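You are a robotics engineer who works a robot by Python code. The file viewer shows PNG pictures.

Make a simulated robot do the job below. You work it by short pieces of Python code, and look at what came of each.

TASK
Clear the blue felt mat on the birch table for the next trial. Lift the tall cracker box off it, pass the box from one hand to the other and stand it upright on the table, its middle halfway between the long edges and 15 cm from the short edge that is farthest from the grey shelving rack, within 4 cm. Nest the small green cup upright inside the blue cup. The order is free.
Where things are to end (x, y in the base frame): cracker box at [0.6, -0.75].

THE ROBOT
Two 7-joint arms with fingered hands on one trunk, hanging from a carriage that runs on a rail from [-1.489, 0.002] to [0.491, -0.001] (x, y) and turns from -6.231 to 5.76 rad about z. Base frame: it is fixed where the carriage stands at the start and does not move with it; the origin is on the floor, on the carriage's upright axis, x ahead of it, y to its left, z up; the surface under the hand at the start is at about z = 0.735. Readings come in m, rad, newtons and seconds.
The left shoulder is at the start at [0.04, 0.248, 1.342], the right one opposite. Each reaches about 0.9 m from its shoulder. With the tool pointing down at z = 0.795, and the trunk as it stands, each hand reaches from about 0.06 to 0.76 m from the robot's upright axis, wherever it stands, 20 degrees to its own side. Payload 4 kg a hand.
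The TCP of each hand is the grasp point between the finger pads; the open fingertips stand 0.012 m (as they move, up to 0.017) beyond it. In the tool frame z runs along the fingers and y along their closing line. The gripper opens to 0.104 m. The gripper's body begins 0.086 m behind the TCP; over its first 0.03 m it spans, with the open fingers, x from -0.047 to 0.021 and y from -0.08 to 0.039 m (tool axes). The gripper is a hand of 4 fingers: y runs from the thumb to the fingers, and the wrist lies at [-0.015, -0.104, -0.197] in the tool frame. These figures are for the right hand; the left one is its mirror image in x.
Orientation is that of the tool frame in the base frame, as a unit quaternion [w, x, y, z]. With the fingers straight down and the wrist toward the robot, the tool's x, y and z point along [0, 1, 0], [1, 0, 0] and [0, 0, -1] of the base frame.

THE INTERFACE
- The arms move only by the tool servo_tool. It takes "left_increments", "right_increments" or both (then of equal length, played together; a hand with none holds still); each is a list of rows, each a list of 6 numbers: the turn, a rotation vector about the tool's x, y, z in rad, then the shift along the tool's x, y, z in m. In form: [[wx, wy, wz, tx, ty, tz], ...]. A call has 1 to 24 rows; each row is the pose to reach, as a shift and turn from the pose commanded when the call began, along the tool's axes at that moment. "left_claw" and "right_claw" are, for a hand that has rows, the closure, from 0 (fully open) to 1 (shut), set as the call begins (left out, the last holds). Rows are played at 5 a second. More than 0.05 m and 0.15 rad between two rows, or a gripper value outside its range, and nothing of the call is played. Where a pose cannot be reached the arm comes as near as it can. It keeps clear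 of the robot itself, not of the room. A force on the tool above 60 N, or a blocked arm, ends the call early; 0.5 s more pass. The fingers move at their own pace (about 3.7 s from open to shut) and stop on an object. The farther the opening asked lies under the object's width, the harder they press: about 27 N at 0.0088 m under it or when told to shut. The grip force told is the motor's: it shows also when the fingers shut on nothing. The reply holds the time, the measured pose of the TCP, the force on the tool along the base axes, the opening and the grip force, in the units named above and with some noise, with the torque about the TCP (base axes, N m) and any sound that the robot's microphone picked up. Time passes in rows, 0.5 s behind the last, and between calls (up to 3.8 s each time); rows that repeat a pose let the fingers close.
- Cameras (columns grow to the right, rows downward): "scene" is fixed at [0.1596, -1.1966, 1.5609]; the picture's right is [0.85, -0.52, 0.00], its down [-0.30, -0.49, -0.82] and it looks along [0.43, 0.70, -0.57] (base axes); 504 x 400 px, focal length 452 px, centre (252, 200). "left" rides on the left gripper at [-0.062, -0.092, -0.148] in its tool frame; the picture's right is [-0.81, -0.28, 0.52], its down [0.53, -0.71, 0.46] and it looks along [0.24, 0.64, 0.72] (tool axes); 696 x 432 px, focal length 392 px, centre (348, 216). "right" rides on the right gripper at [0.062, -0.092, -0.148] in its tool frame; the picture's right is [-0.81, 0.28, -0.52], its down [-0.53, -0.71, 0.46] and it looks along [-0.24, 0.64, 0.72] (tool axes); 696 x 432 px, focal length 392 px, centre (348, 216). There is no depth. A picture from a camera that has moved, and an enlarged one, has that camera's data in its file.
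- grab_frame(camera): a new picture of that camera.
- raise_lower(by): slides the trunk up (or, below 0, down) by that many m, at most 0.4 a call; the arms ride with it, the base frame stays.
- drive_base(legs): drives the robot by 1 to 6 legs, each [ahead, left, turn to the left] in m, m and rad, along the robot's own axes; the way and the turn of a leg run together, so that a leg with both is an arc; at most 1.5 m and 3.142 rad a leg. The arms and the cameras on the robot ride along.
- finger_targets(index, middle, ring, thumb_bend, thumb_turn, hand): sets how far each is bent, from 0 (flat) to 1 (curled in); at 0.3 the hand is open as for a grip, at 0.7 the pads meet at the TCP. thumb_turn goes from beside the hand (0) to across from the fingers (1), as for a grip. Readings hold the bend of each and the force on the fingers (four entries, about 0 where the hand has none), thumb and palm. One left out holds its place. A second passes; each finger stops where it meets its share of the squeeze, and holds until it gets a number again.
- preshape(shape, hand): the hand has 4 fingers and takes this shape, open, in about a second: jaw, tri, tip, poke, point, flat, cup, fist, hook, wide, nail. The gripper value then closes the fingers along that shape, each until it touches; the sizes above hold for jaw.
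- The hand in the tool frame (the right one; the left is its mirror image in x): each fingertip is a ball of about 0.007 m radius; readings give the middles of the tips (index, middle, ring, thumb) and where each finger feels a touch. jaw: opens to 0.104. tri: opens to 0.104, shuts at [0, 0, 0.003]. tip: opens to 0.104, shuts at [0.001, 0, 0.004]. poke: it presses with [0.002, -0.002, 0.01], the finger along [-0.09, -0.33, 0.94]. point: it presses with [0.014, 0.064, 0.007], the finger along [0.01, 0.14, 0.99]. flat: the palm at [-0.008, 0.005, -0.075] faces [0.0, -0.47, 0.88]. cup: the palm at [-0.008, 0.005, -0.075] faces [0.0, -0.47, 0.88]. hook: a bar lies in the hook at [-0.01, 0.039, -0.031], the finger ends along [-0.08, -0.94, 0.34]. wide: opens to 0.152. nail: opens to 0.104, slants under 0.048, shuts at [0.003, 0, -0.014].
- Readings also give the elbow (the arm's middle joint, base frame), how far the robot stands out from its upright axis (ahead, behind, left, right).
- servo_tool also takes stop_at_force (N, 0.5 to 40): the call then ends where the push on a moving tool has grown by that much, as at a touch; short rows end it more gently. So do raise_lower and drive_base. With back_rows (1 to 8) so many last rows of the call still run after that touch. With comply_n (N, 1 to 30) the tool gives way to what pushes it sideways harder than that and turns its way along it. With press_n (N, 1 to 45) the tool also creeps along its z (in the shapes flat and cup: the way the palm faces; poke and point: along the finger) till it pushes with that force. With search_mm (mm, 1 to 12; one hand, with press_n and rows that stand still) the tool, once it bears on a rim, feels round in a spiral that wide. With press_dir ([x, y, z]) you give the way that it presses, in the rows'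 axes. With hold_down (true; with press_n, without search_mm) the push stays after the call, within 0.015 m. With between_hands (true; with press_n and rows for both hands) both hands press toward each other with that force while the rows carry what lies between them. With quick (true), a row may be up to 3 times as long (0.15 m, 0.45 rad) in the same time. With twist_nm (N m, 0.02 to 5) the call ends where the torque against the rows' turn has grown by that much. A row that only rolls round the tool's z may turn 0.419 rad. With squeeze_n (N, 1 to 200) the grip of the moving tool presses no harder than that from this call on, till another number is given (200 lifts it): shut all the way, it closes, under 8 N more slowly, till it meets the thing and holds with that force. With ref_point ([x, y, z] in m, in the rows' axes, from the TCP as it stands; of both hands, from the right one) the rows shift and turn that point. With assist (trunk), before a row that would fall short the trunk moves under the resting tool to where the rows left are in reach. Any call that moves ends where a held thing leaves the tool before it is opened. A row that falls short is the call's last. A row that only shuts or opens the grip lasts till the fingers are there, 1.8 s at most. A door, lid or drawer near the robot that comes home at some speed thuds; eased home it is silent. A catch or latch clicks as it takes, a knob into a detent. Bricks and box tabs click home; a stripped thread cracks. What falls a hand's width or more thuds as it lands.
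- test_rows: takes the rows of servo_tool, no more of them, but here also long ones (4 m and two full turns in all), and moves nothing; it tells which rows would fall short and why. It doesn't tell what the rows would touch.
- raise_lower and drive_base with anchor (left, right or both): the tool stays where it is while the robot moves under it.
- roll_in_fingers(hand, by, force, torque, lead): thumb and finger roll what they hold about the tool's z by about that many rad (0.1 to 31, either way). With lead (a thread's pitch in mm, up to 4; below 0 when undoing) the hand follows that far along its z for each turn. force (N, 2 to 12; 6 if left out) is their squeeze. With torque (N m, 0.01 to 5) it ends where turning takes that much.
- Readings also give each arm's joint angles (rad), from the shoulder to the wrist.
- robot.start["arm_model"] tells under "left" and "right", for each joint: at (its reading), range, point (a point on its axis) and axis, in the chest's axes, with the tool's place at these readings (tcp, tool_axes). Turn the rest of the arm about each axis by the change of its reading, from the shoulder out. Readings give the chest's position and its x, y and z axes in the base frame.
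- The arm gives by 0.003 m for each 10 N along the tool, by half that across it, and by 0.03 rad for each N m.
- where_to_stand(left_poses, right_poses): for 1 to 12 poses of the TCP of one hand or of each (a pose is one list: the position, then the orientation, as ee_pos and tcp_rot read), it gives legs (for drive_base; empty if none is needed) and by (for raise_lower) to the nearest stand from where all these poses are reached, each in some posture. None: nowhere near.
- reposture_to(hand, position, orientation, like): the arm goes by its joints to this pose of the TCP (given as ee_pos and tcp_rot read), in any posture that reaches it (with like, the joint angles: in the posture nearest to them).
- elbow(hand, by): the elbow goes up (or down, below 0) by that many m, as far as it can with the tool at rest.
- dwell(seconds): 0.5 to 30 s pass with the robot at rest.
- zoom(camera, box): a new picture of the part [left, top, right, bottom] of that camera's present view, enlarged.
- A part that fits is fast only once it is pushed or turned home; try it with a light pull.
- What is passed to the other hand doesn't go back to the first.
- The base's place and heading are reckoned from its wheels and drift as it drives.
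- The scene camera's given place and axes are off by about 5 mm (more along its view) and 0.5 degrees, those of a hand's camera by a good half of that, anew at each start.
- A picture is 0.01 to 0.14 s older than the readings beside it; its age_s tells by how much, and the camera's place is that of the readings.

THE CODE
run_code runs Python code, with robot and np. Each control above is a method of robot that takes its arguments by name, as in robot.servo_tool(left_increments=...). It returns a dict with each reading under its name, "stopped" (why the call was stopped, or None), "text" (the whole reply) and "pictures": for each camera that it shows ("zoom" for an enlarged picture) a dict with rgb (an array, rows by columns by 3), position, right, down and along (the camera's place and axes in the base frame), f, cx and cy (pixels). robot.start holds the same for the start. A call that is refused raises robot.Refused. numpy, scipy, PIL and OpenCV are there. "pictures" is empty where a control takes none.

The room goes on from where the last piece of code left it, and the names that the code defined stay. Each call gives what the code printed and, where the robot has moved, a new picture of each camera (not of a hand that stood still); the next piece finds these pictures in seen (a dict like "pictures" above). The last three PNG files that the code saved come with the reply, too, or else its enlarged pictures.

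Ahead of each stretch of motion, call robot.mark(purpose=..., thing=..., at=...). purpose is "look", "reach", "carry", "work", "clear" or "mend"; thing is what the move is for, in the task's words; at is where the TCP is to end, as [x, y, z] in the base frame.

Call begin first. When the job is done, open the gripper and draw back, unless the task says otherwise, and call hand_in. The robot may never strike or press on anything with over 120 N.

Request:
begin()

```text
The code runs in /workdir/runs/start0.
time: 0.0
left_ee_pos: [0.4577, -0.0324, 1.0494]
left_tcp_rot: [0.0, 0.707, 0.708, 0.0]
left_ft_force: [-0.4, 0.8, 0.9]
left_moment: [-0.01, -0.04, 0.0]
left_gripper_width: 0.1036
left_grasp_force: 0.0
left_shape: jaw
left_bend: [0.3, 0.3, 0.3, 0.3, 0.97]
left_finger forces: [0.0, 0.0, 0.1, 0.0, 0.1, 0.0]
left_fingertips: [[-0.0062, 0.0584, 0.0027], [0.0109, 0.059, 0.004], [0.0291, 0.0603, 0.0], [-0.0004, -0.0593, 0.0016]]
left_joint angles: [0.4, -0.005, -0.81, 1.981, -0.187, -1.81, 0.75]
left_elbow: [0.1867, 0.225, 1.0495]
right_ee_pos: [0.3454, -0.3991, 1.073]
right_tcp_rot: [0.0, 0.706, 0.708, 0.0]
right_ft_force: [0.0, -0.5, -0.7]
right_moment: [-0.04, 0.02, -0.01]
right_gripper_width: 0.1038
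right_grasp_force: 0.1
right_shape: jaw
right_bend: [0.3, 0.3, 0.3, 0.3, 0.97]
right_finger forces: [0.0, 0.0, 0.1, 0.0, 0.1, 0.1]
right_fingertips: [[0.006, 0.0577, 0.0033], [-0.0108, 0.0584, 0.0038], [-0.0283, 0.0593, 0.0001], [0.0004, -0.0587, 0.0018]]
right_joint angles: [0.185, 2.255, -0.796, 2.508, 0.49, -0.367, 1.574]
right_elbow: [0.027, -0.5114, 1.5305]
trunk travel left (down, up): [-0.464, 0.299]
robot x, y, heading: [-0.0011, -0.0006, 0.0]
stands out: [0.534, 0.094, 0.317, 0.592]
chest position: [-0.0008, -0.0004, 1.3413]
chest axes: [[1.0, 0.0, 0.0], [0.0, 1.0, 0.0], [0.0, 0.0, 1.0]]
at 0 s; pictures: scene, right, left
```

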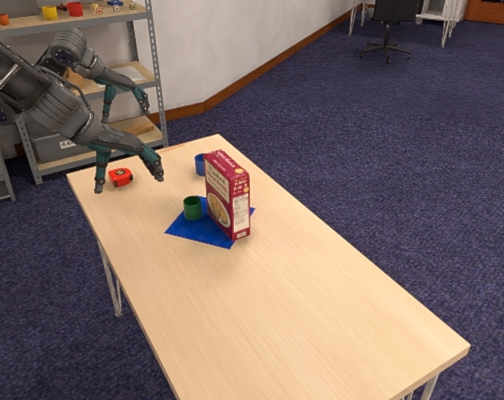

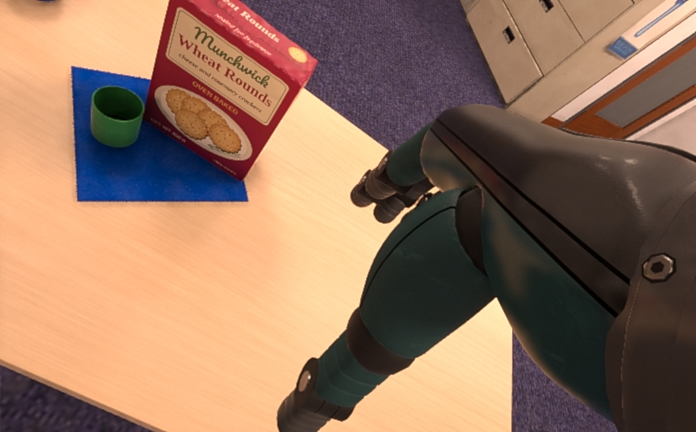

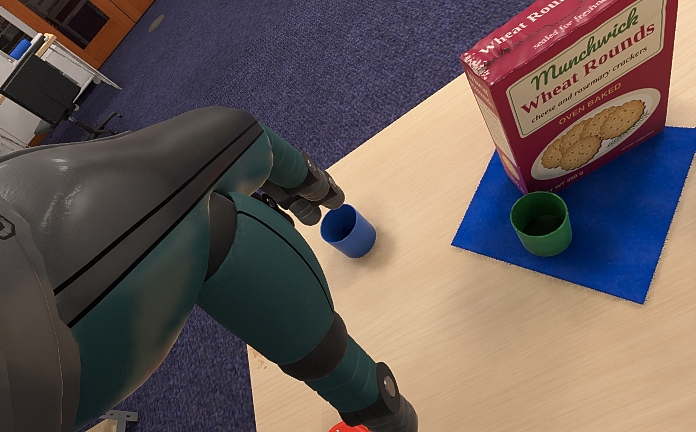

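```python
import numpy as np, cv2
from PIL import Image
print(robot.start.keys())
print(robot.start['arm_model'])
for k,p in robot.start['pictures'].items():
    print(k,{a:b for a,b in p.items() if a!='rgb'})
z1=robot.zoom(camera='scene',box=[150,130,280,260])
print({a:b for a,b in z1['pictures']['zoom'].items() if a!='rgb'}, z1['pictures']['zoom']['rgb'].shape)
```

```text
dict_keys(['stopped', 'text', 'time', 'left_ee_pos', 'left_tcp_rot', 'left_ft_force', 'left_moment', 'left_gripper_width', 'left_grasp_force', 'left_shape', 'left_bend', 'left_finger forces', 'left_fingertips', 'left_joint angles', 'left_elbow', 'right_ee_pos', 'right_tcp_rot', 'right_ft_force', 'right_moment', 'right_gripper_width', 'right_grasp_force', 'right_shape', 'right_bend', 'right_finger forces', 'right_fingertips', 'right_joint angles', 'right_elbow', 'trunk travel left (down, up)', 'robot x, y, heading', 'stands out', 'chest position', 'chest axes', 'pictures', 'arm_model'])
{'left': {'at': [0.4002, -0.00541, -0.81071, 1.98147, -0.18605, -1.81026, 0.75014], 'range': [[-1.15192, 2.96706], [-0.40143, 2.56563], [-2.56563, 2.56563], [0.03491, 2.51327], [-2.86234, 2.86234], [-2.00713, 2.00713], [-3.00197, 3.00197]], 'point': [[0.04, 0.1765, 0.0], [0.04, 0.2483, 0.0], [0.0779, 0.2477, -0.0896], [0.1859, 0.2242, -0.2905], [0.2524, 0.1407, -0.2437], [0.354, -0.0176, -0.0962], [0.3871, -0.0176, -0.1401]], 'axis': [[0.0, -1.0, 0.0], [0.921, 0.0, 0.3896], [-0.3896, 0.0054, 0.921], [-0.6689, -0.689, -0.2789], [-0.4249, 0.6623, -0.6171], [-0.5445, -0.7316, -0.4102], [-0.6017, 0.0, 0.7987]], 'slides': [False, False, False, False, False, False, False], 'tcp': [0.4584, -0.0326, -0.2934], 'tool_axes': [[0.0, 1.0, 0.0], [1.0, 0.0, -0.0001], [-0.0001, 0.0, -1.0]]}, 'right': {'at': [0.185, 2.25462, -0.79535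, 2.50839, 0.49026, -0.366, 1.57376], 'range': [[-1.15192, 2.96706], [-0.40143, 2.56563], [-2.56563, 2.56563], [0.03491, 2.51327], [-2.86234, 2.86234], [-2.00713, 2.00713], [-3.00197, 3.00197]], 'point': [[0.04, -0.1765, 0.0], [0.04, -0.2483, 0.0], [0.0287, -0.3237, 0.0605], [0.0266, -0.5137, 0.1887], [0.1072, -0.4987, 0.1058], [0.2413, -0.4131, -0.0726], [0.2744, -0.4131, -0.1166]], 'axis': [[0.0, -1.0, 0.0], [-0.9829, 0.0, -0.184], [-0.1162, -0.7752, 0.621], [0.6021, 0.4422, 0.6647], [0.5611, 0.3579, -0.7464], [0.7987, 0.0029, 0.6018], [0.6018, 0.0001, -0.7987]], 'slides': [False, False, False, False, False, False, False], 'tcp': [0.3457, -0.3981, -0.2699], 'tool_axes': [[0.0, 1.0, 0.0001], [1.0, 0.0, 0.0], [0.0, 0.0001, -1.0]]}}
scene {'position': array([ 0.1596, -1.1966,  1.5609]), 'right': array([ 0.8516, -0.5242,  0.    ]), 'down': array([-0.2997, -0.4868, -0.8205]), 'along': array([ 0.4301,  0.6987, -0.5716]), 'f': 451.9, 'cx': 252.0, 'cy': 200.0, 'age_s': 0.075}
right {'position': array([ 0.2522, -0.3366,  1.2204]), 'right': array([ 0.2744, -0.8101,  0.518 ]), 'down': array([-0.713 , -0.5329, -0.4557]), 'along': array([ 0.6452, -0.2443, -0.7238]), 'f': 391.9, 'cx': 348.0, 'cy': 216.0, 'age_s': 0.046}
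left {'position': array([ 0.3661, -0.0964,  1.1974]), 'right': array([-0.2736, -0.8112, -0.5169]), 'down': array([-0.7135,  0.5315, -0.4564]), 'along': array([ 0.645 ,  0.2439, -0.7242]), 'f': 391.9, 'cx': 348.0, 'cy': 216.0, 'age_s': 0.041}
{'position': array([ 0.1596, -1.1966,  1.5609]), 'right': array([ 0.8516, -0.5242,  0.    ]), 'down': array([-0.2997, -0.4868, -0.8205]), 'along': array([ 0.4301,  0.6987, -0.5716]), 'f': 1390.4, 'cx': 365.8, 'cy': 215.4, 'age_s': 0.075} (400, 504, 3)
at 0 s; pictures: 002_zoom.png
```

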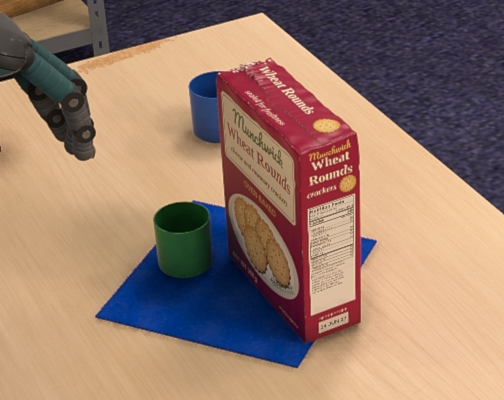

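```python
P={}
P['s1']=z1['pictures']['zoom']
P['l1']=robot.zoom(camera='left',box=[480,160,600,280])['pictures']['zoom']
P['l2']=robot.zoom(camera='left',box=[300,180,400,280])['pictures']['zoom']
P['r1']=robot.zoom(camera='right',box=[60,60,180,170])['pictures']['zoom']
for k in P: print(k,{a:b for a,b in P[k].items() if a!='rgb'},P[k]['rgb'].shape)
```

```text
s1 {'position': array([ 0.1596, -1.1966,  1.5609]), 'right': array([ 0.8516, -0.5242,  0.    ]), 'down': array([-0.2997, -0.4868, -0.8205]), 'along': array([ 0.4301,  0.6987, -0.5716]), 'f': 1390.4, 'cx': 365.8, 'cy': 215.4, 'age_s': 0.075} (400, 504, 3)
l1 {'position': array([ 0.3661, -0.0964,  1.1974]), 'right': array([-0.2736, -0.8112, -0.5169]), 'down': array([-0.7135,  0.5315, -0.4564]), 'along': array([ 0.645 ,  0.2439, -0.7242]), 'f': 1410.8, 'cx': -343.2, 'cy': 201.6, 'age_s': 0.041} (432, 696, 3)
l2 {'position': array([ 0.3661, -0.0964,  1.1974]), 'right': array([-0.2736, -0.8112, -0.5169]), 'down': array([-0.7135,  0.5315, -0.4564]), 'along': array([ 0.645 ,  0.2439, -0.7242]), 'f': 1693.0, 'cx': 339.4, 'cy': 155.5, 'age_s': 0.041} (432, 696, 3)
r1 {'position': array([ 0.2522, -0.3366,  1.2204]), 'right': array([ 0.2744, -0.8101,  0.518 ]), 'down': array([-0.713 , -0.5329, -0.4557]), 'along': array([ 0.6452, -0.2443, -0.7238]), 'f': 1539.1, 'cx': 1243.4, 'cy': 612.7, 'age_s': 0.046} (432, 696, 3)
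at 0 s; pictures: 003_zoom.png, 004_zoom.png, 005_zoom.png
```

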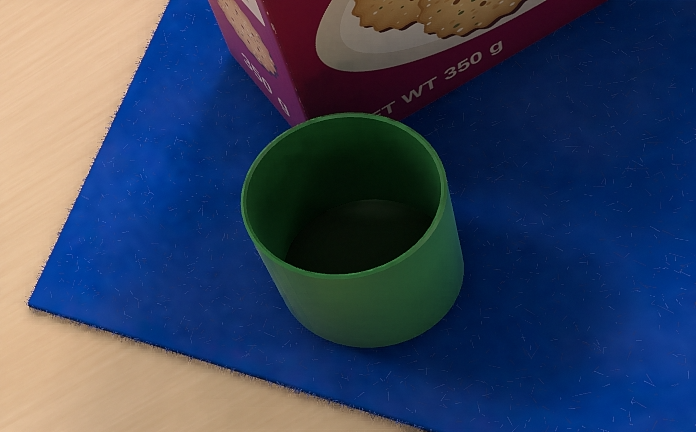

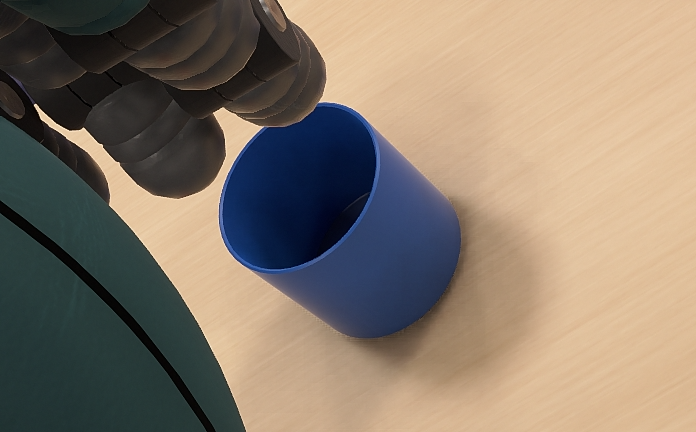

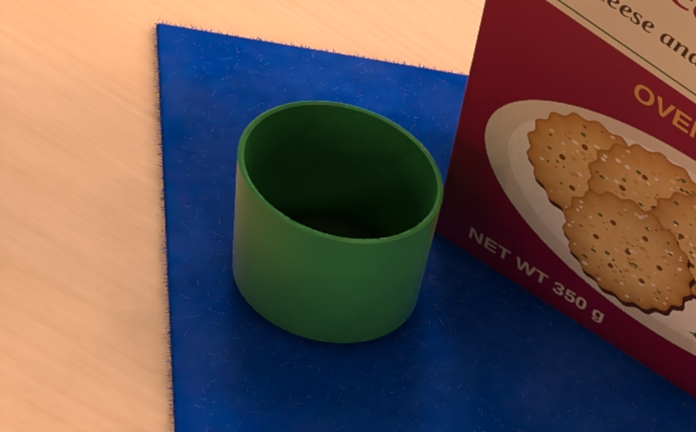

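```python
P['l3']=robot.zoom(camera='left',box=[440,0,696,210])['pictures']['zoom']
P['r2']=robot.zoom(camera='right',box=[120,0,340,210])['pictures']['zoom']
P['s2']=robot.zoom(camera='scene',box=[170,140,270,250])['pictures']['zoom']
for k in P: print(k,{a:b for a,b in P[k].items() if a in('f','cx','cy')},P[k]['rgb'].shape)
```

```text
s1 {'f': 1390.4, 'cx': 365.8, 'cy': 215.4} (400, 504, 3)
l1 {'f': 1410.8, 'cx': -343.2, 'cy': 201.6} (432, 696, 3)
l2 {'f': 1693.0, 'cx': 339.4, 'cy': 155.5} (432, 696, 3)
r1 {'f': 1539.1, 'cx': 1243.4, 'cy': 612.7} (432, 696, 3)
l3 {'f': 806.2, 'cx': -19.9, 'cy': 444.3} (432, 696, 3)
r2 {'f': 806.2, 'cx': 590.7, 'cy': 444.3} (432, 696, 3)
s2 {'f': 1643.2, 'cx': 368.4, 'cy': 218.2} (400, 504, 3)
at 0 s; pictures: 006_zoom.png, 007_zoom.png, 008_zoom.png
```

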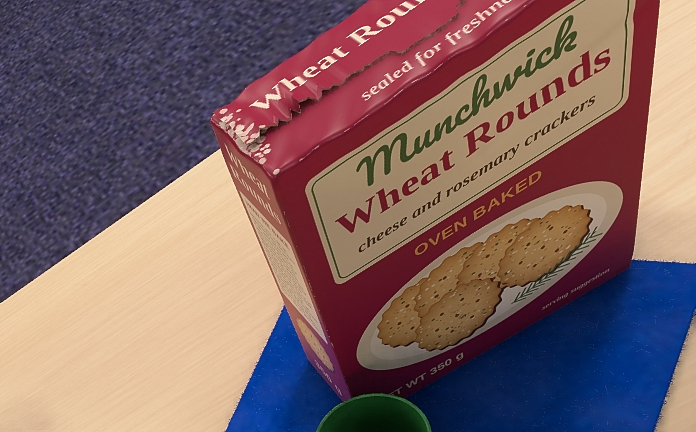

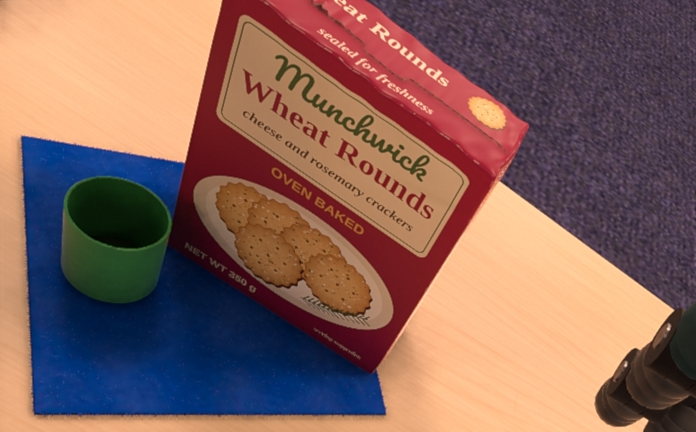

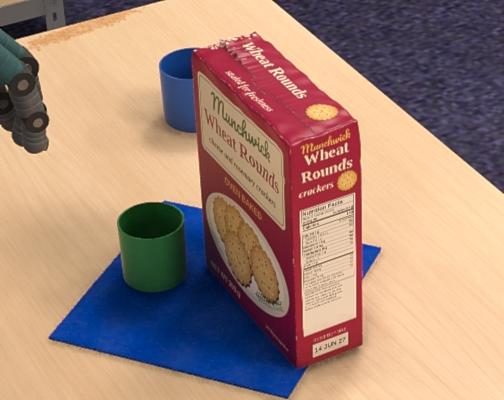

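```python
for k,p in robot.start['pictures'].items(): P[k]=p
def ray(p,u,v):
    d=np.array(p['along'])+np.array(p['right'])*(u-p['cx'])/p['f']+np.array(p['down'])*(v-p['cy'])/p['f']
    return np.array(p['position']),d/np.linalg.norm(d)
def onz(p,u,v,z):
    o,d=ray(p,u,v); return o+d*(z-o[2])/d[2]
def proj(p,X):
    X=np.atleast_2d(X)-np.array(p['position'])
    a=X@np.array(p['along'])
    return np.stack([p['cx']+p['f']*(X@np.array(p['right']))/a,p['cy']+p['f']*(X@np.array(p['down']))/a],-1)
def tri(*obs):
    A=np.zeros((3,3));b=np.zeros(3);rs=[]
    for k,u,v in obs:
        o,d=ray(P[k] if isinstance(k,str) else k,u,v);M=np.eye(3)-np.outer(d,d);A+=M;b+=M@o;rs.append((o,M))
    X=np.linalg.solve(A,b)
    return X,[round(float(np.linalg.norm(M@(X-o))),4) for o,M in rs]
np.set_printoptions(precision=4,suppress=True)
print('mat A',tri(('l1',28,305),('r1',157,24),('s2',163,201)))
print('mat B',tri(('left',643,304),('r2',34,413),('s2',49,338)))
print('mat C',tri(('r2',385,414),('s2',288,398)))
print('box bot front right',tri(('l3',631,267),('r2',373,373),('s2',297,368)))
print('box bot front left',tri(('r2',169,244),('s2',207,268)))
print('box top front left',tri(('l3',271,175),('s2',193,51)))
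print('box top front right',tri(('r2',497,178),('s2',290,143)))
print('box top back right',tri(('r2',528,124),('s2',358,121)))
print('box top back left',tri(('l3',211,118),('s2',254,35)))
print('box bot back right',onz(P['s2'],362,345,0.737))
for uv in [(67,174),(218,134),(469,346),(178,399),(390,399)]:
    print(uv,onz(P['scene'],*uv,0.735))
```

```text
mat A (array([ 0.6408, -0.0569,  0.729 ]), [0.0033, 0.0051, 0.0029])
mat B (array([ 0.4752, -0.188 ,  0.7315]), [0.004, 0.0056, 0.0044])
mat C (array([ 0.6095, -0.347 ,  0.7232]), [0.0004, 0.0004])
box bot front right (array([ 0.6263, -0.3283,  0.7341]), [0.0034, 0.0044, 0.0023])
box bot front left (array([ 0.6356, -0.1603,  0.7211]), [0.0009, 0.0009])
box top front left (array([ 0.6308, -0.173 ,  0.9403]), [0.0009, 0.0009])
box top front right (array([ 0.6308, -0.3251,  0.9374]), [0.0004, 0.0004])
box top back right (array([ 0.6895, -0.3224,  0.9371]), [0.0019, 0.0019])
box top back left (array([ 0.6847, -0.1726,  0.9394]), [0.0015, 0.0015])
box bot back right [ 0.6834 -0.336   0.737 ]
(67, 174) [0.3151 0.2859 0.735 ]
(218, 134) [0.9088 0.2828 0.735 ]
(469, 346) [ 0.8922 -0.9106  0.735 ]
(178, 399) [ 0.3001 -0.6918  0.735 ]
(390, 399) [ 0.6538 -0.9095  0.735 ]
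at 0 s; pictures: none, as the robot has not moved
```

```python
P['s3']=robot.zoom(camera='scene',box=[160,185,244,252])['pictures']['zoom']
P['s4']=robot.zoom(camera='scene',box=[178,130,262,197])['pictures']['zoom']
P['r3']=robot.zoom(camera='right',box=[0,0,116,72])['pictures']['zoom']
```

```text
at 0 s; pictures: 009_zoom.png, 010_zoom.png, 011_zoom.png
```

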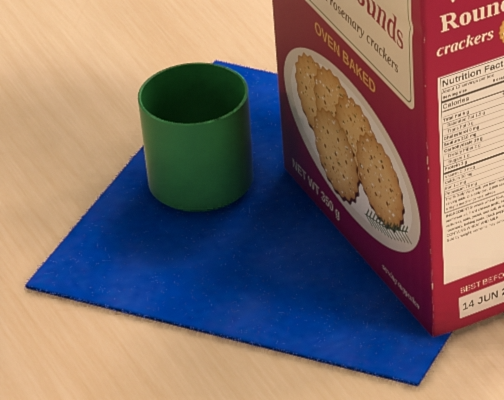

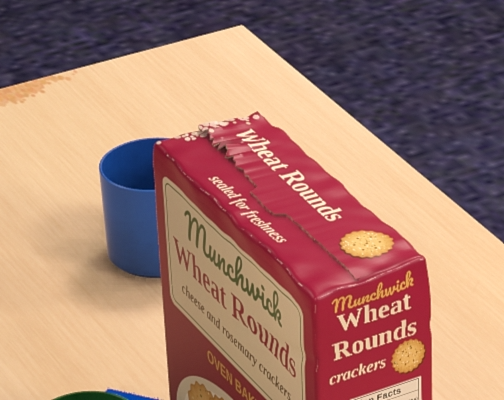

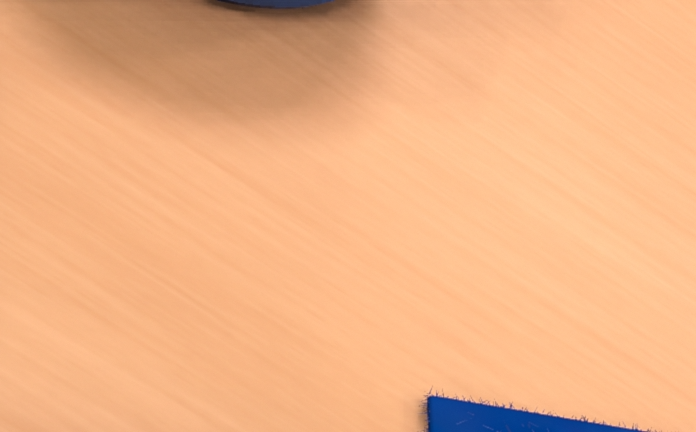

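```python
from scipy.spatial.transform import Rotation as Rot
from scipy.optimize import least_squares
def adj(p,c):
    q=dict(p);R=Rot.from_rotvec(c[3:6]).as_matrix()
    q['position']=np.array(p['position'])+c[:3]
    for a in('right','down','along'): q[a]=R@np.array(p[a])
    return q
# rectify the box front in every view for correspondences
def rect(p,x=0.63):
    ys=np.linspace(-0.15,-0.35,600); zs=np.linspace(0.96,0.72,720)
    Y,Z=np.meshgrid(ys,zs);X=np.stack([np.full_like(Y,x),Y,Z],-1).reshape(-1,3)
    uv=proj(p,X).reshape(720,600,2).astype(np.float32)-0.5
    return cv2.remap(p['rgb'],uv[...,0],uv[...,1],cv2.INTER_CUBIC),uv+0.5
RR={k:rect(P[k]) for k in('l3','r2','s2')}
Image.fromarray(np.hstack([RR[k][0] for k in RR])).save('rect.png')
```

```text
at 0 s; pictures: rect.png
```

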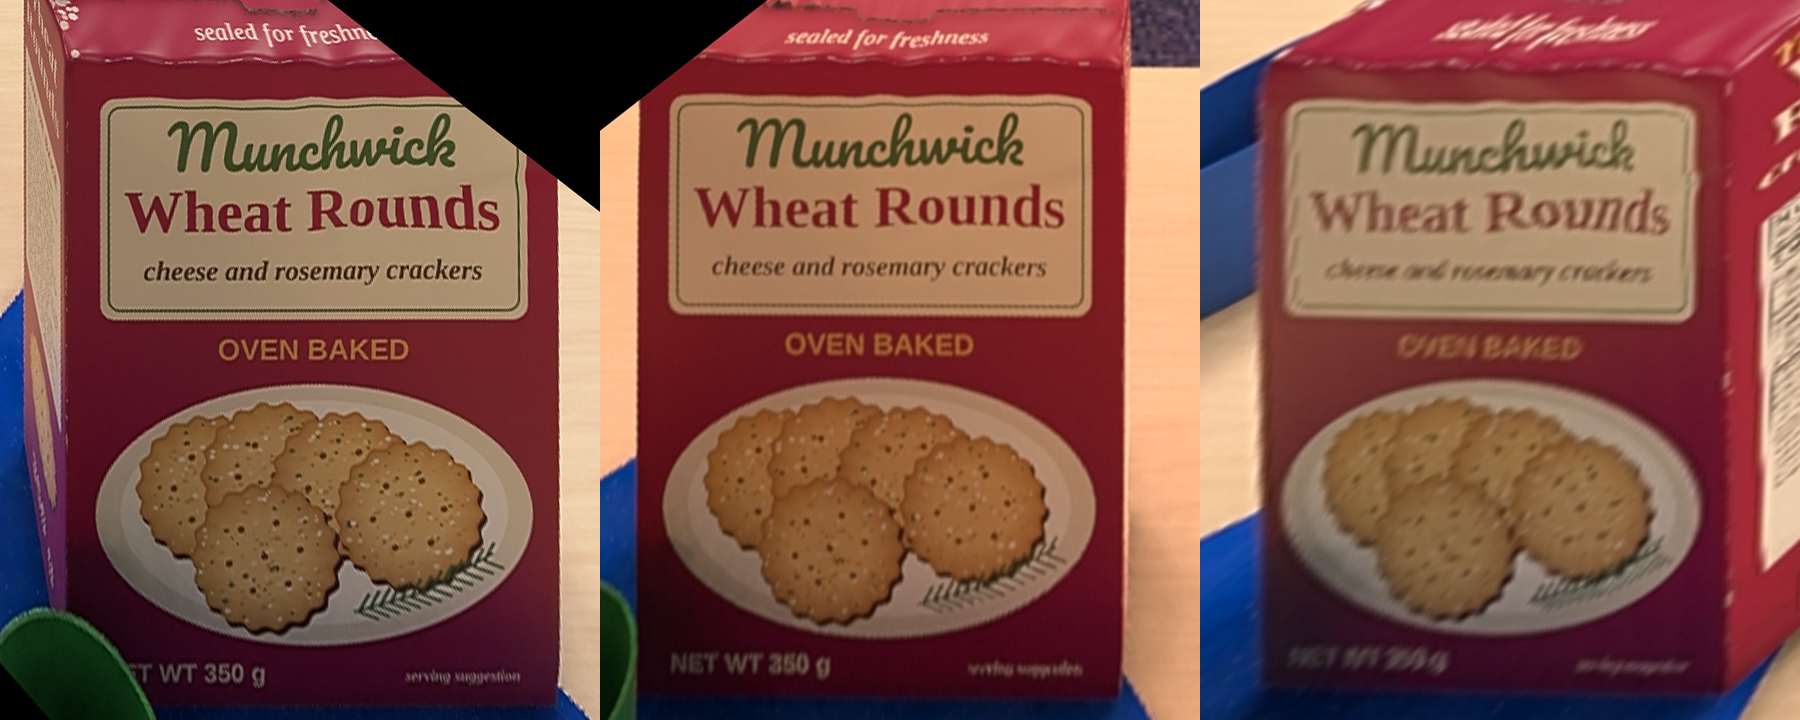

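```python
# template matches on the box front
g={k:cv2.GaussianBlur(cv2.cvtColor(RR[k][0],cv2.COLOR_RGB2GRAY),(0,0),2) for k in RR}
pts=[]
for (u,v) in [(170,150),(390,150),(130,210),(420,210),(280,268),(100,300),(460,300),(220,343),(340,343),(130,450),(420,460),(230,600),(380,590),(200,662),(420,668),(280,410)]:
    T=g['r2'][v-30:v+30,u-35:u+35]; ob=[('r2',*RR['r2'][1][v,u])]
    for k in('l3','s2'):
        u0,v0=max(u-80,0),max(v-55,0)
        S=g[k][v0:v+55,u0:u+85]; r=cv2.matchTemplate(S,T,cv2.TM_CCOEFF_NORMED)
        _,m,_,l=cv2.minMaxLoc(r)
        if m>0.75: ob.append((k,*RR[k][1][v0+l[1]+30,u0+l[0]+35]))
    if len(ob)>1: pts.append(ob)
print(len(pts),[len(o) for o in pts])
matpts=[[('l1',28,305),('r1',157,24),('s3',214,61)],[('left',643,304),('r2',34,413),('s3',26,286)],[('r2',385,414),('s3',418,384)]]
camof=lambda k:{'s':0,'l':1,'r':2}[k[0]]
grim={'l1':[(242,200),(250,165),(290,127),(350,112),(400,122),(437,152),(448,190),(435,228),(395,264),(335,280),(280,267),(250,235)],
      'r1':[(237,155),(255,118),(312,100),(370,113),(420,148),(442,192),(425,226),(370,243),(310,231),(260,198)],
      's3':[(138,97),(155,73),(195,63),(232,70),(249,91),(235,113),(192,124),(155,117)]}
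gbot={'l1':[(300,322),(330,341),(370,348),(410,339),(445,314),(462,283)],'r1':[(238,287),(265,317),(300,336),(345,343),(385,335),(408,317)],'s3':[(155,196),(175,208),(200,211),(228,206),(246,194)]}
brim={'l2':[(220,215),(228,175),(250,139),(335,103),(365,118),(381,160),(372,205),(345,245),(310,267),(275,274),(240,262),(225,242)],'s4':[(99,168),(110,150),(135,140),(110,185),(135,191)]}
bbot={'l2':[(345,334),(375,338),(410,325),(440,298),(458,262),(461,230)],'s4':[(110,258),(125,271),(150,277)],'r3':[(240,5),(280,9),(320,4)]}
def unpack(x):
    return x[:18].reshape(3,6),x[18],x[19:24],x[24:29]
def res(x,verbose=False):
    C,zt,G,B=unpack(x)
    Q={k:adj(P[k],C[camof(k)]) for k in P}
    r=[]
    r+=list(C[0,:3]/0.005)+list(C[0,3:]/0.007)+list(C[1:,:3].ravel()/0.003)+list(C[1:,3:].ravel()/0.004)
    r.append((zt-0.735)/0.004)
    for ob in pts+matpts:
        X,_=tri(*[(Q[k],u,v) for k,u,v in ob])
        for k,u,v in ob:
            dist=np.linalg.norm(X-Q[k]['position'])
            r+=list((proj(Q[k],X)[0]-[u,v])/Q[k]['f']*dist/0.0006)
        if ob in matpts: r.append((X[2]-zt-0.002)/0.0007)
    for D,cx,cy,rad,z in((grim,G[0],G[1],G[2],zt+0.002+G[3]),(gbot,G[0],G[1],G[4],zt+0.002),(brim,B[0],B[1],B[2],zt+B[3]),(bbot,B[0],B[1],B[4],zt)):
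        for k in D:
            for u,v in D[k]:
                X=onz(Q[k],u,v,z); r.append((np.hypot(X[0]-cx,X[1]-cy)-rad)/0.0008)
    return np.array(r)
x0=np.r_[np.zeros(18),0.735,0.575,-0.155,0.03,0.055,0.03,0.72,0.05,0.035,0.07,0.035]
s=least_squares(res,x0,loss='soft_l1',x_scale=0.003)
C,zt,G,B=unpack(s.x);print(C,zt,G,B,np.sqrt(np.mean(s.fun**2)))
print('sd',np.sqrt(np.diag(np.linalg.inv(s.jac.T@s.jac)))[18:])
Q={k:adj(P[k],C[camof(k)]) for k in P}
T=lambda *ob:tri(*[(Q[k],u,v) for k,u,v in ob])
print('bfr',T(('l3',631,267),('r2',373,373),('s2',297,368)))
print('bfl',T(('r2',169,244),('s2',207,268)))
print('tfl',T(('l3',271,175),('s2',193,51)))
print('tfr',T(('r2',497,178),('s2',290,143)))
print('tbr',T(('r2',528,124),('s2',358,121)))
print('tbl',T(('l3',211,118),('s2',254,35)))
print('bbr',onz(Q['s2'],362,345,zt+0.002))
FP=np.array([T(*ob)[0] for ob in pts]);print(FP)
for ob in matpts: print(T(*ob))
for uv in [(67,174),(218,134),(469,346),(178,399),(390,399)]:
    print(uv,onz(Q['scene'],*uv,zt))
```

```text
16 [3, 3, 3, 2, 3, 3, 3, 3, 3, 3, 3, 3, 3, 3, 3, 3]
[[ 0.0015  0.0026  0.0075 -0.0013  0.0037  0.0056]
 [ 0.0001  0.0007 -0.002   0.0015 -0.0002 -0.0032]
 [-0.0006 -0.0018 -0.0004 -0.0044 -0.0006  0.0003]] 0.7359194915209925 [ 0.5797 -0.1583  0.0274  0.0557  0.0255] [0.7232 0.0563 0.0317 0.0579 0.03  ] 0.48689252027875085
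sd [0.0029 0.0029 0.0029 0.0002 0.0008 0.0004 0.0039 0.0038 0.0003 0.0007
 0.0007]
bfr (array([ 0.6207, -0.3274,  0.7397]), [0.0009, 0.0011, 0.0002])
bfl (array([ 0.622 , -0.1701,  0.7371]), [0.0011, 0.0011])
tfl (array([ 0.6232, -0.1705,  0.9458]), [0.0007, 0.0007])
tfr (array([ 0.6206, -0.328 ,  0.946 ]), [0.0009, 0.0009])
tbr (array([ 0.6788, -0.3252,  0.9454]), [0.0003, 0.0003])
tbl (array([ 0.6766, -0.1704,  0.9447]), [0.0009, 0.0009])
bbr [ 0.6792 -0.3279  0.7379]
[[ 0.6208 -0.2127  0.9164]
 [ 0.6219 -0.2843  0.9158]
 [ 0.6205 -0.1999  0.8972]
 [ 0.6215 -0.2943  0.8966]
 [ 0.6205 -0.2489  0.8785]
 [ 0.6209 -0.1901  0.8674]
 [ 0.6202 -0.3075  0.8685]
 [ 0.6205 -0.2295  0.8539]
 [ 0.6203 -0.2686  0.8543]
 [ 0.6207 -0.2002  0.8188]
 [ 0.6201 -0.2948  0.8165]
 [ 0.6204 -0.233   0.7703]
 [ 0.6202 -0.2819  0.774 ]
 [ 0.6207 -0.2234  0.7496]
 [ 0.6204 -0.2951  0.7483]
 [ 0.6205 -0.2492  0.8321]]
(array([ 0.6334, -0.0603,  0.7369]), [0.0003, 0.0001, 0.0003])
(array([ 0.4711, -0.1884,  0.737 ]), [0.0002, 0.0003, 0.0001])
(array([ 0.5993, -0.3505,  0.7363]), [0.0001, 0.0001])
(67, 174) [0.3059 0.2957 0.7359]
(218, 134) [0.9007 0.292  0.7359]
(469, 346) [ 0.8921 -0.9038  0.7359]
(178, 399) [ 0.2966 -0.6862  0.7359]
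(390, 399) [ 0.6532 -0.9037  0.7359]
at 0 s; pictures: none, as the robot has not moved
```

```python
from scipy.spatial.transform import Slerp
from scipy.interpolate import make_interp_spline, BSpline
def q2R(q): return Rot.from_quat([q[1],q[2],q[3],q[0]]).as_matrix()
def R2q(R):
    q=Rot.from_matrix(R).as_quat(); return [q[3],q[0],q[1],q[2]]
R0=np.array([[0,1,0],[1,0,0],[0,0,-1.]]).T
Rz=lambda d:Rot.from_euler('z',d,degrees=True).as_matrix()
Rx=lambda d:Rot.from_euler('x',d,degrees=True).as_matrix()
Ry=lambda d:Rot.from_euler('y',d,degrees=True).as_matrix()
last=robot.start
def meas(h,r=None):
    r=r or last; return np.array(r[h+'_ee_pos']),q2R(r[h+'_tcp_rot'])
cmd={h:meas(h) for h in('left','right')}
def rows_of(h,poses,frm=None):
    p0,Ra=frm or cmd[h]
    return [[float(a) for a in np.r_[Rot.from_matrix(Ra.T@R).as_rotvec(),Ra.T@(np.array(p)-p0)]] for p,R in poses]
def path(way,n=None,step=0.03,astep=0.10):
    # smooth B-spline through control poses (ends exact), eased in time
    k=min(2,len(way)-1);m=len(way)
    t=np.r_[[0]*k,np.linspace(0,1,m-k+1),[1]*k]
    Ra=way[0][1]
    c=np.array([np.r_[p,Rot.from_matrix(Ra.T@R).as_rotvec()] for p,R in way])
    u=np.linspace(0,1,600);S=BSpline(t,c,k)(u)
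    d=np.hypot(np.linalg.norm(np.diff(S[:,:3],axis=0),axis=1)/step,np.linalg.norm(np.diff(S[:,3:],axis=0),axis=1)/astep)
    L=np.r_[0,np.cumsum(d)]
    if n is None: n=int(min(24,max(3,np.ceil(L[-1]*1.5))))
    x=np.arange(1,n+1)/n; e=x*x*(3-2*x)
    SS=BSpline(t,c,k)(np.interp(e*L[-1],L,u))
    return [(s[:3],Ra@Rot.from_rotvec(s[3:]).as_matrix()) for s in SS]
def show(r,hs=('left','right')):
    print('t',r['time'],'stopped',r['stopped'],'chest',r['chest position'])
    for h in hs:
        print(h,{k[len(h)+1:]:r[k] for k in r if k.startswith(h+'_')})
        p,R=meas(h,r);print('  err',p-cmd[h][0],Rot.from_matrix(R@cmd[h][1].T).as_rotvec())
    known=set(robot.start.keys())
    print({k:r[k] for k in r if k not in known and not k.startswith(('left_','right_'))})
def go(left=None,right=None,**kw):
    global last
    a={}
    if left: a['left_increments']=rows_of('left',left)
    if right: a['right_increments']=rows_of('right',right)
    r=robot.servo_tool(**a,**kw); last=r
    for h,ps in(('left',left),('right',right)):
        if ps: cmd[h]=(np.array(ps[-1][0]),ps[-1][1]) if not r['stopped'] else meas(h)
    show(r,[h for h,ps in(('left',left),('right',right)) if ps]); return r
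def back(pose,d): return pose[0]-d*pose[1][:,2],pose[1]
def up(pose,d): return pose[0]+[0,0,d],pose[1]
H=0.209
RL=Rx(-40)@R0; RRt=Rx(40)@R0
print(RL[:,2],RRt[:,2])
gL=np.array([0,0.033,H-0.027]); gR=np.array([0,-0.033,H-0.027])
def onbox(b,yaw,g,R): return np.array(b)+Rz(yaw)@g,Rz(yaw)@R
box0=[0.650,-0.249,0.738]; boxH=[0.53,-0.33,0.82]; yH=-30
Lg=onbox(box0,0,gL,RL); Lh=onbox(boxH,yH,gL,RL); Rh=onbox(boxH,yH,gR,RRt)
cupg=(np.array([0.580,-0.158,0.789]),Rz(-25)@R0); cupb=(np.array([0.723,0.056,0.806]),Rz(-20)@R0)
Lseq=[back(Lg,0.1),Lg,up(Lg,0.08),Lh,Lh,back(Lh,0.1),back(Lh,0.1),up(cupg,0.08),cupg,up(cupg,0.09),up(cupb,0.07),cupb]
for yP in(-60,-75,-90):
    Rp=onbox([0.6,-0.75,0.736],yP,gR,RRt)
    Rseq=[cmd['right']]*3+[back(Rh,0.1),Rh,Rh,up(Rp,0.06),Rp,back(Rp,0.1)]+[back(Rp,0.1)]*3
    t=robot.test_rows(left_increments=rows_of('left',Lseq),right_increments=rows_of('right',Rseq)); print(yP,t['text'])
```

```text
[ 0.     -0.6428 -0.766 ] [ 0.      0.6428 -0.766 ]
-60 left hand would fall short: row 12 (row 12: the arm is stretched; short by 0.036 m and 0.0 rad; the last pose is in reach with the trunk moved by -0.05 m; with assist the robot looks for a place from which the rows are in reach)
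left fingertips at the last pose, as now bent (base frame): [[0.776, 0.03, 0.802], [0.783, 0.045, 0.801], [0.79, 0.061, 0.805], [0.668, 0.076, 0.803]]
right fingertips at the last pose, as now bent (base frame): [[0.549, -0.845, 0.995], [0.539, -0.852, 0.984], [0.526, -0.86, 0.976], [0.487, -0.746, 0.992]]
-75 left hand would fall short: row 12 (row 12: the arm is stretched; short by 0.034 m and 0.0 rad; the last pose is in reach with the trunk moved by -0.05 m; with assist the robot looks for a place from which the rows are in reach)
left fingertips at the last pose, as now bent (base frame): [[0.776, 0.03, 0.802], [0.783, 0.045, 0.801], [0.79, 0.061, 0.805], [0.668, 0.076, 0.803]]
right fingertips at the last pose, as now bent (base frame): [[0.527, -0.829, 0.995], [0.515, -0.833, 0.984], [0.5, -0.837, 0.976], [0.491, -0.717, 0.992]]
-90 left hand would fall short: row 12 (row 12: the arm is stretched; short by 0.034 m and 0.0 rad; the last pose is in reach with the trunk moved by -0.05 m; with assist the robot looks for a place from which the rows are in reach)
left fingertips at the last pose, as now bent (base frame): [[0.776, 0.03, 0.802], [0.783, 0.045, 0.801], [0.79, 0.061, 0.805], [0.668, 0.076, 0.803]]
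right fingertips at the last pose, as now bent (base frame): [[0.508, -0.807, 0.995], [0.496, -0.808, 0.984], [0.48, -0.808, 0.976], [0.503, -0.69, 0.992]]
at 0 s; pictures: scene
```

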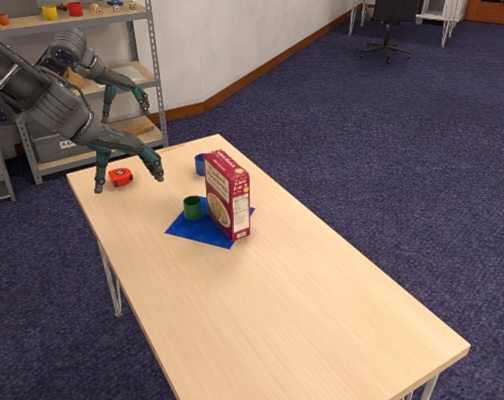

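```python
robot.mark(purpose='reach',thing='cracker box',at=[float(a) for a in Lg[0]])
ps=path([cmd['left'],back(Lg,0.17),back(Lg,0.075)],step=0.035)
print(len(ps))
r=go(left=ps,left_claw=0.0)
```

```text
16
t 3.7 stopped None chest [-0.0008, -0.0004, 1.3418]
left {'ee_pos': [0.6492, -0.1698, 0.9765], 'tcp_rot': [0.24, 0.664, 0.666, -0.241], 'ft_force': [-1.1, -0.7, 0.3], 'moment': [0.04, -0.01, 0.0], 'gripper_width': 0.1039, 'grasp_force': 0.1, 'shape': 'jaw', 'bend': [0.3, 0.3, 0.3, 0.3, 0.97], 'finger forces': [0.0, 0.0, 0.0, 0.0, 0.0, 0.0], 'fingertips': [[-0.0062, 0.0584, 0.0027], [0.0109, 0.059, 0.004], [0.0291, 0.0603, 0.0], [-0.0004, -0.0593, 0.0016]], 'joint angles': [0.817, -0.045, -0.949, 1.023, 0.494, -0.693, 1.098], 'elbow': [0.2868, 0.2097, 1.1321]}
  err [-0.0008 -0.002  -0.001 ] [0.0041 0.0023 0.0022]
{"left joints allow a turn about the tool's z of": [0.349, -1.047]}
at 4 s; pictures: scene, left
```

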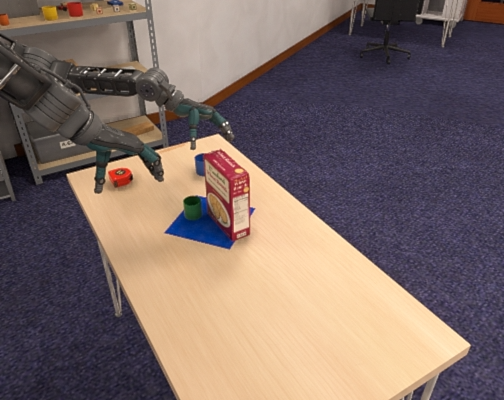

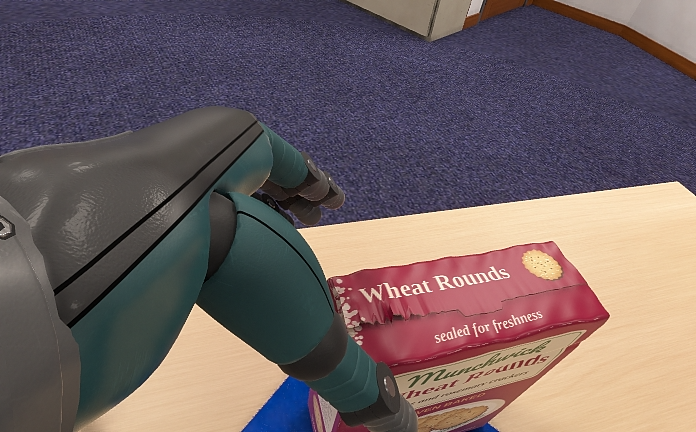

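```python
P['l4']=seen['left']
def camR(p): return np.array([p['right'],p['down'],p['along']]).T
def fixcam(p,which):
    i={'scene':0,'left':1,'right':2}[which]
    M=camR(p)@camR(P[which]).T
    return adj(p,np.r_[M@C[i,:3],M@C[i,3:]])
q=fixcam(P['l4'],'left')
for uv in[(609,317),(553,241),(331,277)]: print(onz(q,*uv,0.946),onz(P['l4'],*uv,0.946))
print(tri((q,609,317),(Q['r2'],497,178),(Q['s2'],290,143)))
print(tri((q,553,241),(Q['r2'],528,124),(Q['s2'],358,121)))
print(tri((q,677,181),(Q['scene'],469,346)))
```

```text
[ 0.6194 -0.3214  0.946 ] [ 0.6201 -0.3231  0.946 ]
[ 0.6765 -0.3251  0.946 ] [ 0.6778 -0.3266  0.946 ]
[ 0.6778 -0.1714  0.946 ] [ 0.6785 -0.1712  0.946 ]
(array([ 0.6215, -0.3264,  0.9439]), [0.0021, 0.0018, 0.0017])
(array([ 0.6777, -0.3257,  0.9458]), [0.0009, 0.0008, 0.0006])
(array([ 0.8966, -0.9025,  0.7331]), [0.0015, 0.0015])
at 4 s; pictures: none, as the robot has not moved
```

```python
box0=[0.6492,-0.2485,0.7375]
Lg=onbox(box0,0,gL,RL)
robot.mark(purpose='reach',thing='cracker box',at=[float(a) for a in Lg[0]])
cmd['left']=(meas('left')[0],cmd['left'][1])
ps=path([cmd['left'],Lg],n=6)
r=go(left=ps)
if not r['stopped'] and max(r['left_finger forces'])<1.0:
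    r=go(left=[Lg]*6,left_claw=1.0,squeeze_n=22)
```

```text
t 5.3 stopped None chest [-0.0008, -0.0005, 1.3418]
left {'ee_pos': [0.6505, -0.2145, 0.9211], 'tcp_rot': [0.241, 0.665, 0.665, -0.241], 'ft_force': [-1.4, -0.8, -0.4], 'moment': [0.0, 0.0, -0.03], 'gripper_width': 0.1039, 'grasp_force': 0.1, 'shape': 'jaw', 'bend': [0.3, 0.3, 0.3, 0.3, 0.97], 'finger forces': [0.0, 0.0, 0.0, 0.0, 0.0, 0.0], 'fingertips': [[-0.0062, 0.0584, 0.0027], [0.0109, 0.059, 0.004], [0.0291, 0.0603, 0.0], [-0.0004, -0.0593, 0.0016]], 'joint angles': [0.979, -0.202, -1.333, 0.611, 0.684, -0.4, 1.269], 'elbow': [0.3025, 0.1521, 1.1739]}
  err [0.0013 0.001  0.0016] [ 0.0028 -0.     -0.    ]
{"left joints allow a turn about the tool's z of": [0.175, -0.524]}
t 8.4 stopped None chest [-0.0009, -0.0004, 1.3417]
left {'ee_pos': [0.6507, -0.2145, 0.9207], 'tcp_rot': [0.241, 0.665, 0.664, -0.241], 'ft_force': [-0.3, -1.0, -0.3], 'mean force': [-0.22, -0.1, 0.05], 'moment': [0.01, -0.02, -0.02], 'gripper_width': 0.0505, 'grasp_force': 22.0, 'shape': 'jaw', 'bend': [0.5, 0.5, 0.51, 0.52, 1.0], 'finger forces': [11.7, 5.7, 2.8, 0.0, 20.8, 0.0], 'fingertips': [[-0.0055, 0.033, 0.004], [0.0107, 0.0331, 0.0042], [0.0278, 0.0324, -0.0007], [0.0001, -0.0367, 0.0037]], 'touch': [[-0.0063, 0.0281, 0.0041], [0.0112, 0.0284, 0.0036], [0.0283, 0.0275, 0.0002], [-0.0001, -0.0311, 0.0036]], 'joint angles': [0.979, -0.206, -1.332, 0.604, 0.689, -0.398, 1.26], 'elbow': [0.3031, 0.151, 1.1753]}
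  err [0.0015 0.001  0.0012] [ 0.0023 -0.0005 -0.0013]
{"left joints allow a turn about the tool's z of": [0.175, -0.524]}
at 8 s; pictures: scene, left
```

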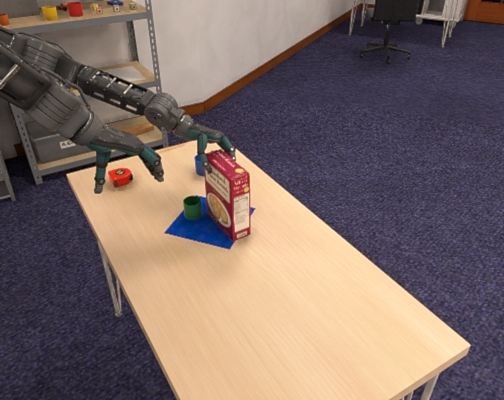

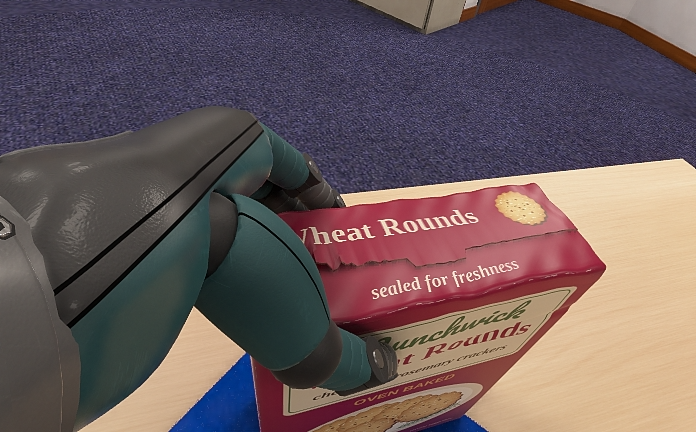

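```python
P['l5']=seen['left']; Lg_meas=meas('left')
boxH=[0.545,-0.335,0.825]
Lh=onbox(boxH,yH,gL,RL); Rh=onbox(boxH,yH,gR,RRt)
robot.mark(purpose='carry',thing='cracker box',at=[float(a) for a in Lh[0]])
n=15
pl=path([cmd['left'],up(Lg,0.04),up(Lg,0.09),Lh],n=n)
pr=path([cmd['right'],back(Rh,0.13),back(Rh,0.085)],n=n)
t=robot.test_rows(left_increments=rows_of('left',pl),right_increments=rows_of('right',pr)); print(t['text'])
if 'fall short' not in t['text']:
    r=go(left=pl,right=pr)
```

```text
every row is in reach
left fingertips at the last pose, as now bent (base frame): [[0.588, -0.328, 1.008], [0.594, -0.316, 0.997], [0.602, -0.303, 0.989], [0.53, -0.288, 1.005]]
right fingertips at the last pose, as now bent (base frame): [[0.555, -0.434, 1.073], [0.55, -0.445, 1.061], [0.542, -0.459, 1.053], [0.451, -0.38, 1.07]]
t 11.9 stopped None chest [-0.0011, -0.0003, 1.3408]
left {'ee_pos': [0.5623, -0.3056, 1.0071], 'tcp_rot': [0.17, 0.813, 0.471, -0.298], 'ft_force': [0.4, -0.5, -5.4], 'moment': [0.1, -0.02, -0.01], 'gripper_width': 0.0495, 'grasp_force': 22.1, 'shape': 'jaw', 'bend': [0.5, 0.5, 0.51, 0.52, 1.0], 'finger forces': [11.5, 6.2, 3.5, 0.0, 21.2, 0.1], 'fingertips': [[-0.0064, 0.0314, 0.0041], [0.0107, 0.0331, 0.0042], [0.0278, 0.0324, -0.0007], [0.0017, -0.0358, 0.0031]], 'touch': [[-0.0061, 0.0277, 0.0037], [0.0107, 0.0274, 0.0044], [0.0283, 0.0278, 0.0004], [0.0003, -0.0314, 0.0034]], 'joint angles': [1.162, -0.274, -1.471, 0.663, 1.599, -0.541, 0.4], 'elbow': [0.3211, 0.1301, 1.2217]}
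  err [0.0008 0.0008 0.0001] [0.0004 0.0047 0.0014]
right {'ee_pos': [0.5002, -0.4097, 1.0718], 'tcp_rot': [-0.17, 0.815, 0.469, 0.296], 'ft_force': [0.3, -0.1, 0.3], 'moment': [-0.01, -0.02, 0.0], 'gripper_width': 0.1038, 'grasp_force': 0.0, 'shape': 'jaw', 'bend': [0.3, 0.3, 0.3, 0.3, 0.97], 'finger forces': [0.0, 0.0, 0.0, 0.1, 0.0, 0.0], 'fingertips': [[0.006, 0.0577, 0.0033], [-0.0108, 0.0584, 0.0038], [-0.0283, 0.0593, 0.0001], [0.0004, -0.0587, 0.0018]], 'joint angles': [0.335, 1.754, -0.817, 2.066, 0.681, -0.25, 1.89], 'elbow': [0.045, -0.5704, 1.3863]}
  err [-0.001   0.0012 -0.0003] [-0.0017  0.0004 -0.003 ]
{"left joints allow a turn about the tool's z of": [0.0, -0.524], "right joints allow a turn about the tool's z of": [2.269, -6.283]}
at 12 s; pictures: scene, right, left
```

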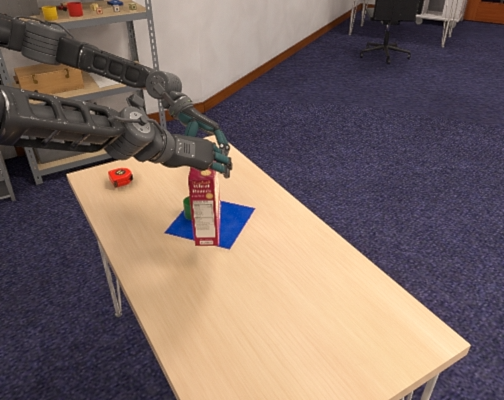

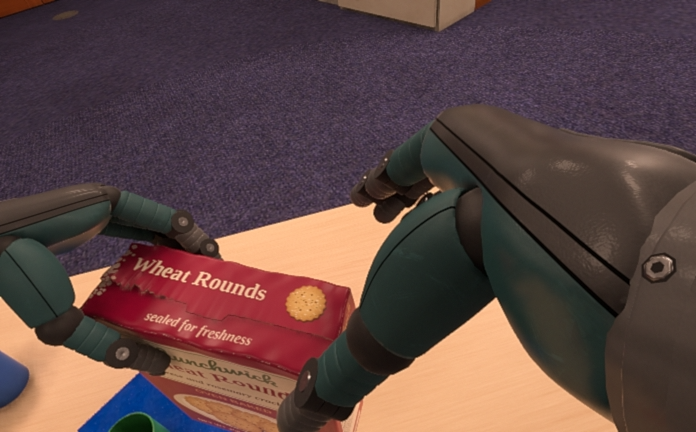

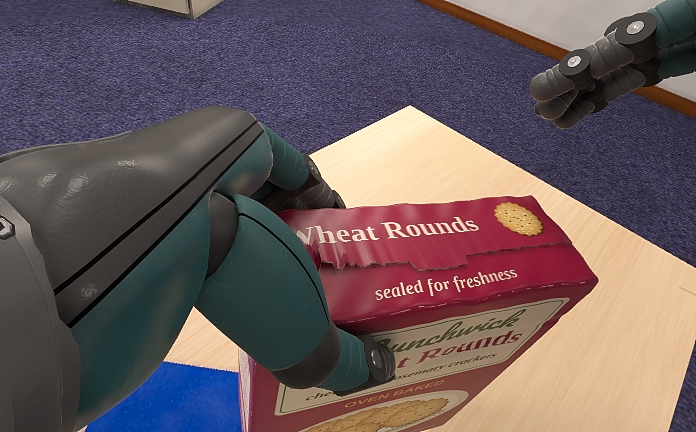

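```python
P['l6']=seen['left'];P['r6']=seen['right']
P['s6']=robot.zoom(camera='scene',box=[150,150,270,255])['pictures']['zoom']
hw=np.array([0.0295,0.079])
def boxhit(q,uv,b,Rb):
    o,d=ray(q,*uv);o=Rb.T@(o-b);d=Rb.T@d
    lo=np.array([-hw[0],-hw[1],0]);hi=np.array([hw[0],hw[1],H])
    t1=(lo-o)/d;t2=(hi-o)/d;tn=np.minimum(t1,t2).max();tf=np.maximum(t1,t2).min()
    return o+tn*d if tn<tf and tn>0 else None
def boxmap(q,b,Rb):
    h,w=q['rgb'].shape[:2];U,V=np.meshgrid(np.arange(w)+.5,np.arange(h)+.5)
    d=np.stack([(U-q['cx'])/q['f'],(V-q['cy'])/q['f'],np.ones_like(U)],-1)@camR(q).T@Rb
    o=Rb.T@(q['position']-b)
    lo=np.array([-hw[0],-hw[1],0]);hi=np.array([hw[0],hw[1],H])
    t1=(lo-o)/d;t2=(hi-o)/d;tn=np.minimum(t1,t2).max(-1);tf=np.maximum(t1,t2).min(-1)
    return o+tn[...,None]*d,(tn<tf)&(tn>0)
def boxmatches(q,b,Rb,refs,win=14,sr=22):
    X,m=boxmap(q,b,Rb);out=[]
    gq=cv2.GaussianBlur(cv2.cvtColor(q['rgb'],cv2.COLOR_RGB2GRAY),(0,0),1)
    for qr,br,Rr in refs:
        uv=proj(qr,X.reshape(-1,3)@Rr.T+br).reshape(*m.shape,2).astype(np.float32)-0.5
        W=cv2.GaussianBlur(cv2.cvtColor(cv2.remap(qr['rgb'],uv[...,0],uv[...,1],cv2.INTER_LINEAR),cv2.COLOR_RGB2GRAY),(0,0),1)
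        ok=m&(uv[...,0]>0)&(uv[...,1]>0)&(uv[...,0]<qr['rgb'].shape[1]-1)&(uv[...,1]<qr['rgb'].shape[0]-1)
        ok=cv2.erode(ok.astype(np.uint8),np.ones((2*win+1,2*win+1)),borderValue=0)
        cs=cv2.goodFeaturesToTrack(W,60,0.05,10,mask=ok)
        if cs is None: continue
        for u,v in cs[:,0].astype(int):
            u0,v0=max(u-win-sr,0),max(v-win-sr,0)
            rr=cv2.matchTemplate(gq[v0:v+win+sr+1,u0:u+win+sr+1],W[v-win:v+win+1,u-win:u+win+1],cv2.TM_CCOEFF_NORMED)
            _,mx,_,l=cv2.minMaxLoc(rr)
            if mx>0.85: out.append((X[v,u],np.array([u0+l[0]+win+.5,v0+l[1]+win+.5])))
    return out
refs=[(Q[k],np.array(box0),np.eye(3)) for k in('l3','r2','s2')]+[(fixcam(P['l4'],'left'),np.array(box0),np.eye(3))]
def boxpose(qs,b,Rb):
    b=np.array(b,float)
    for it in range(3):
        M=[(q,boxmatches(q,b,Rb,refs,sr=24 if it==0 else 8)) for q in qs]
        def f(x):
            R=Rot.from_rotvec(x[3:]).as_matrix()@Rb
            return np.concatenate([(proj(q,np.array([a for a,_ in m])@R.T+b+x[:3])-np.array([c for _,c in m])).ravel() for q,m in M if m])
        s=least_squares(f,np.zeros(6),loss='cauchy',f_scale=1.5,x_scale=0.01)
        b=b+s.x[:3];Rb=Rot.from_rotvec(s.x[3:]).as_matrix()@Rb
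    print([len(m) for q,m in M],'med',np.median(abs(s.fun)).round(2),'base',b,'top',b+Rb@[0,0,H],'ypr',Rot.from_matrix(Rb).as_euler('ZYX',degrees=True))
    return b,Rb
ql,qr_,qs_=fixcam(P['l6'],'left'),fixcam(P['r6'],'right'),fixcam(P['s6'],'scene')
for qq in([ql],[qr_],[qs_],[ql,qr_,qs_]):
    try: bH,RH=boxpose(qq,boxH,Rz(yH))
    except Exception as e: print(e)
```

```text
[117] med 0.87 base [ 0.5523 -0.3263  0.8196] top [ 0.5436 -0.3376  1.0281] ypr [-29.9295  -0.5279   3.8793]
[125] med 0.8 base [ 0.5539 -0.3215  0.8197] top [ 0.5462 -0.3344  1.0281] ypr [-28.7068  -0.1411   4.1191]
[43] med 0.07 base [ 0.5508 -0.3192  0.8194] top [ 0.5443 -0.3297  1.0281] ypr [-28.9978  -0.1734   3.3995]
[121, 116, 38] med 0.98 base [ 0.5512 -0.325   0.8227] top [ 0.5432 -0.3353  1.0313] ypr [-29.9092  -0.5151   3.5387]
at 12 s; pictures: 024_zoom.png
```

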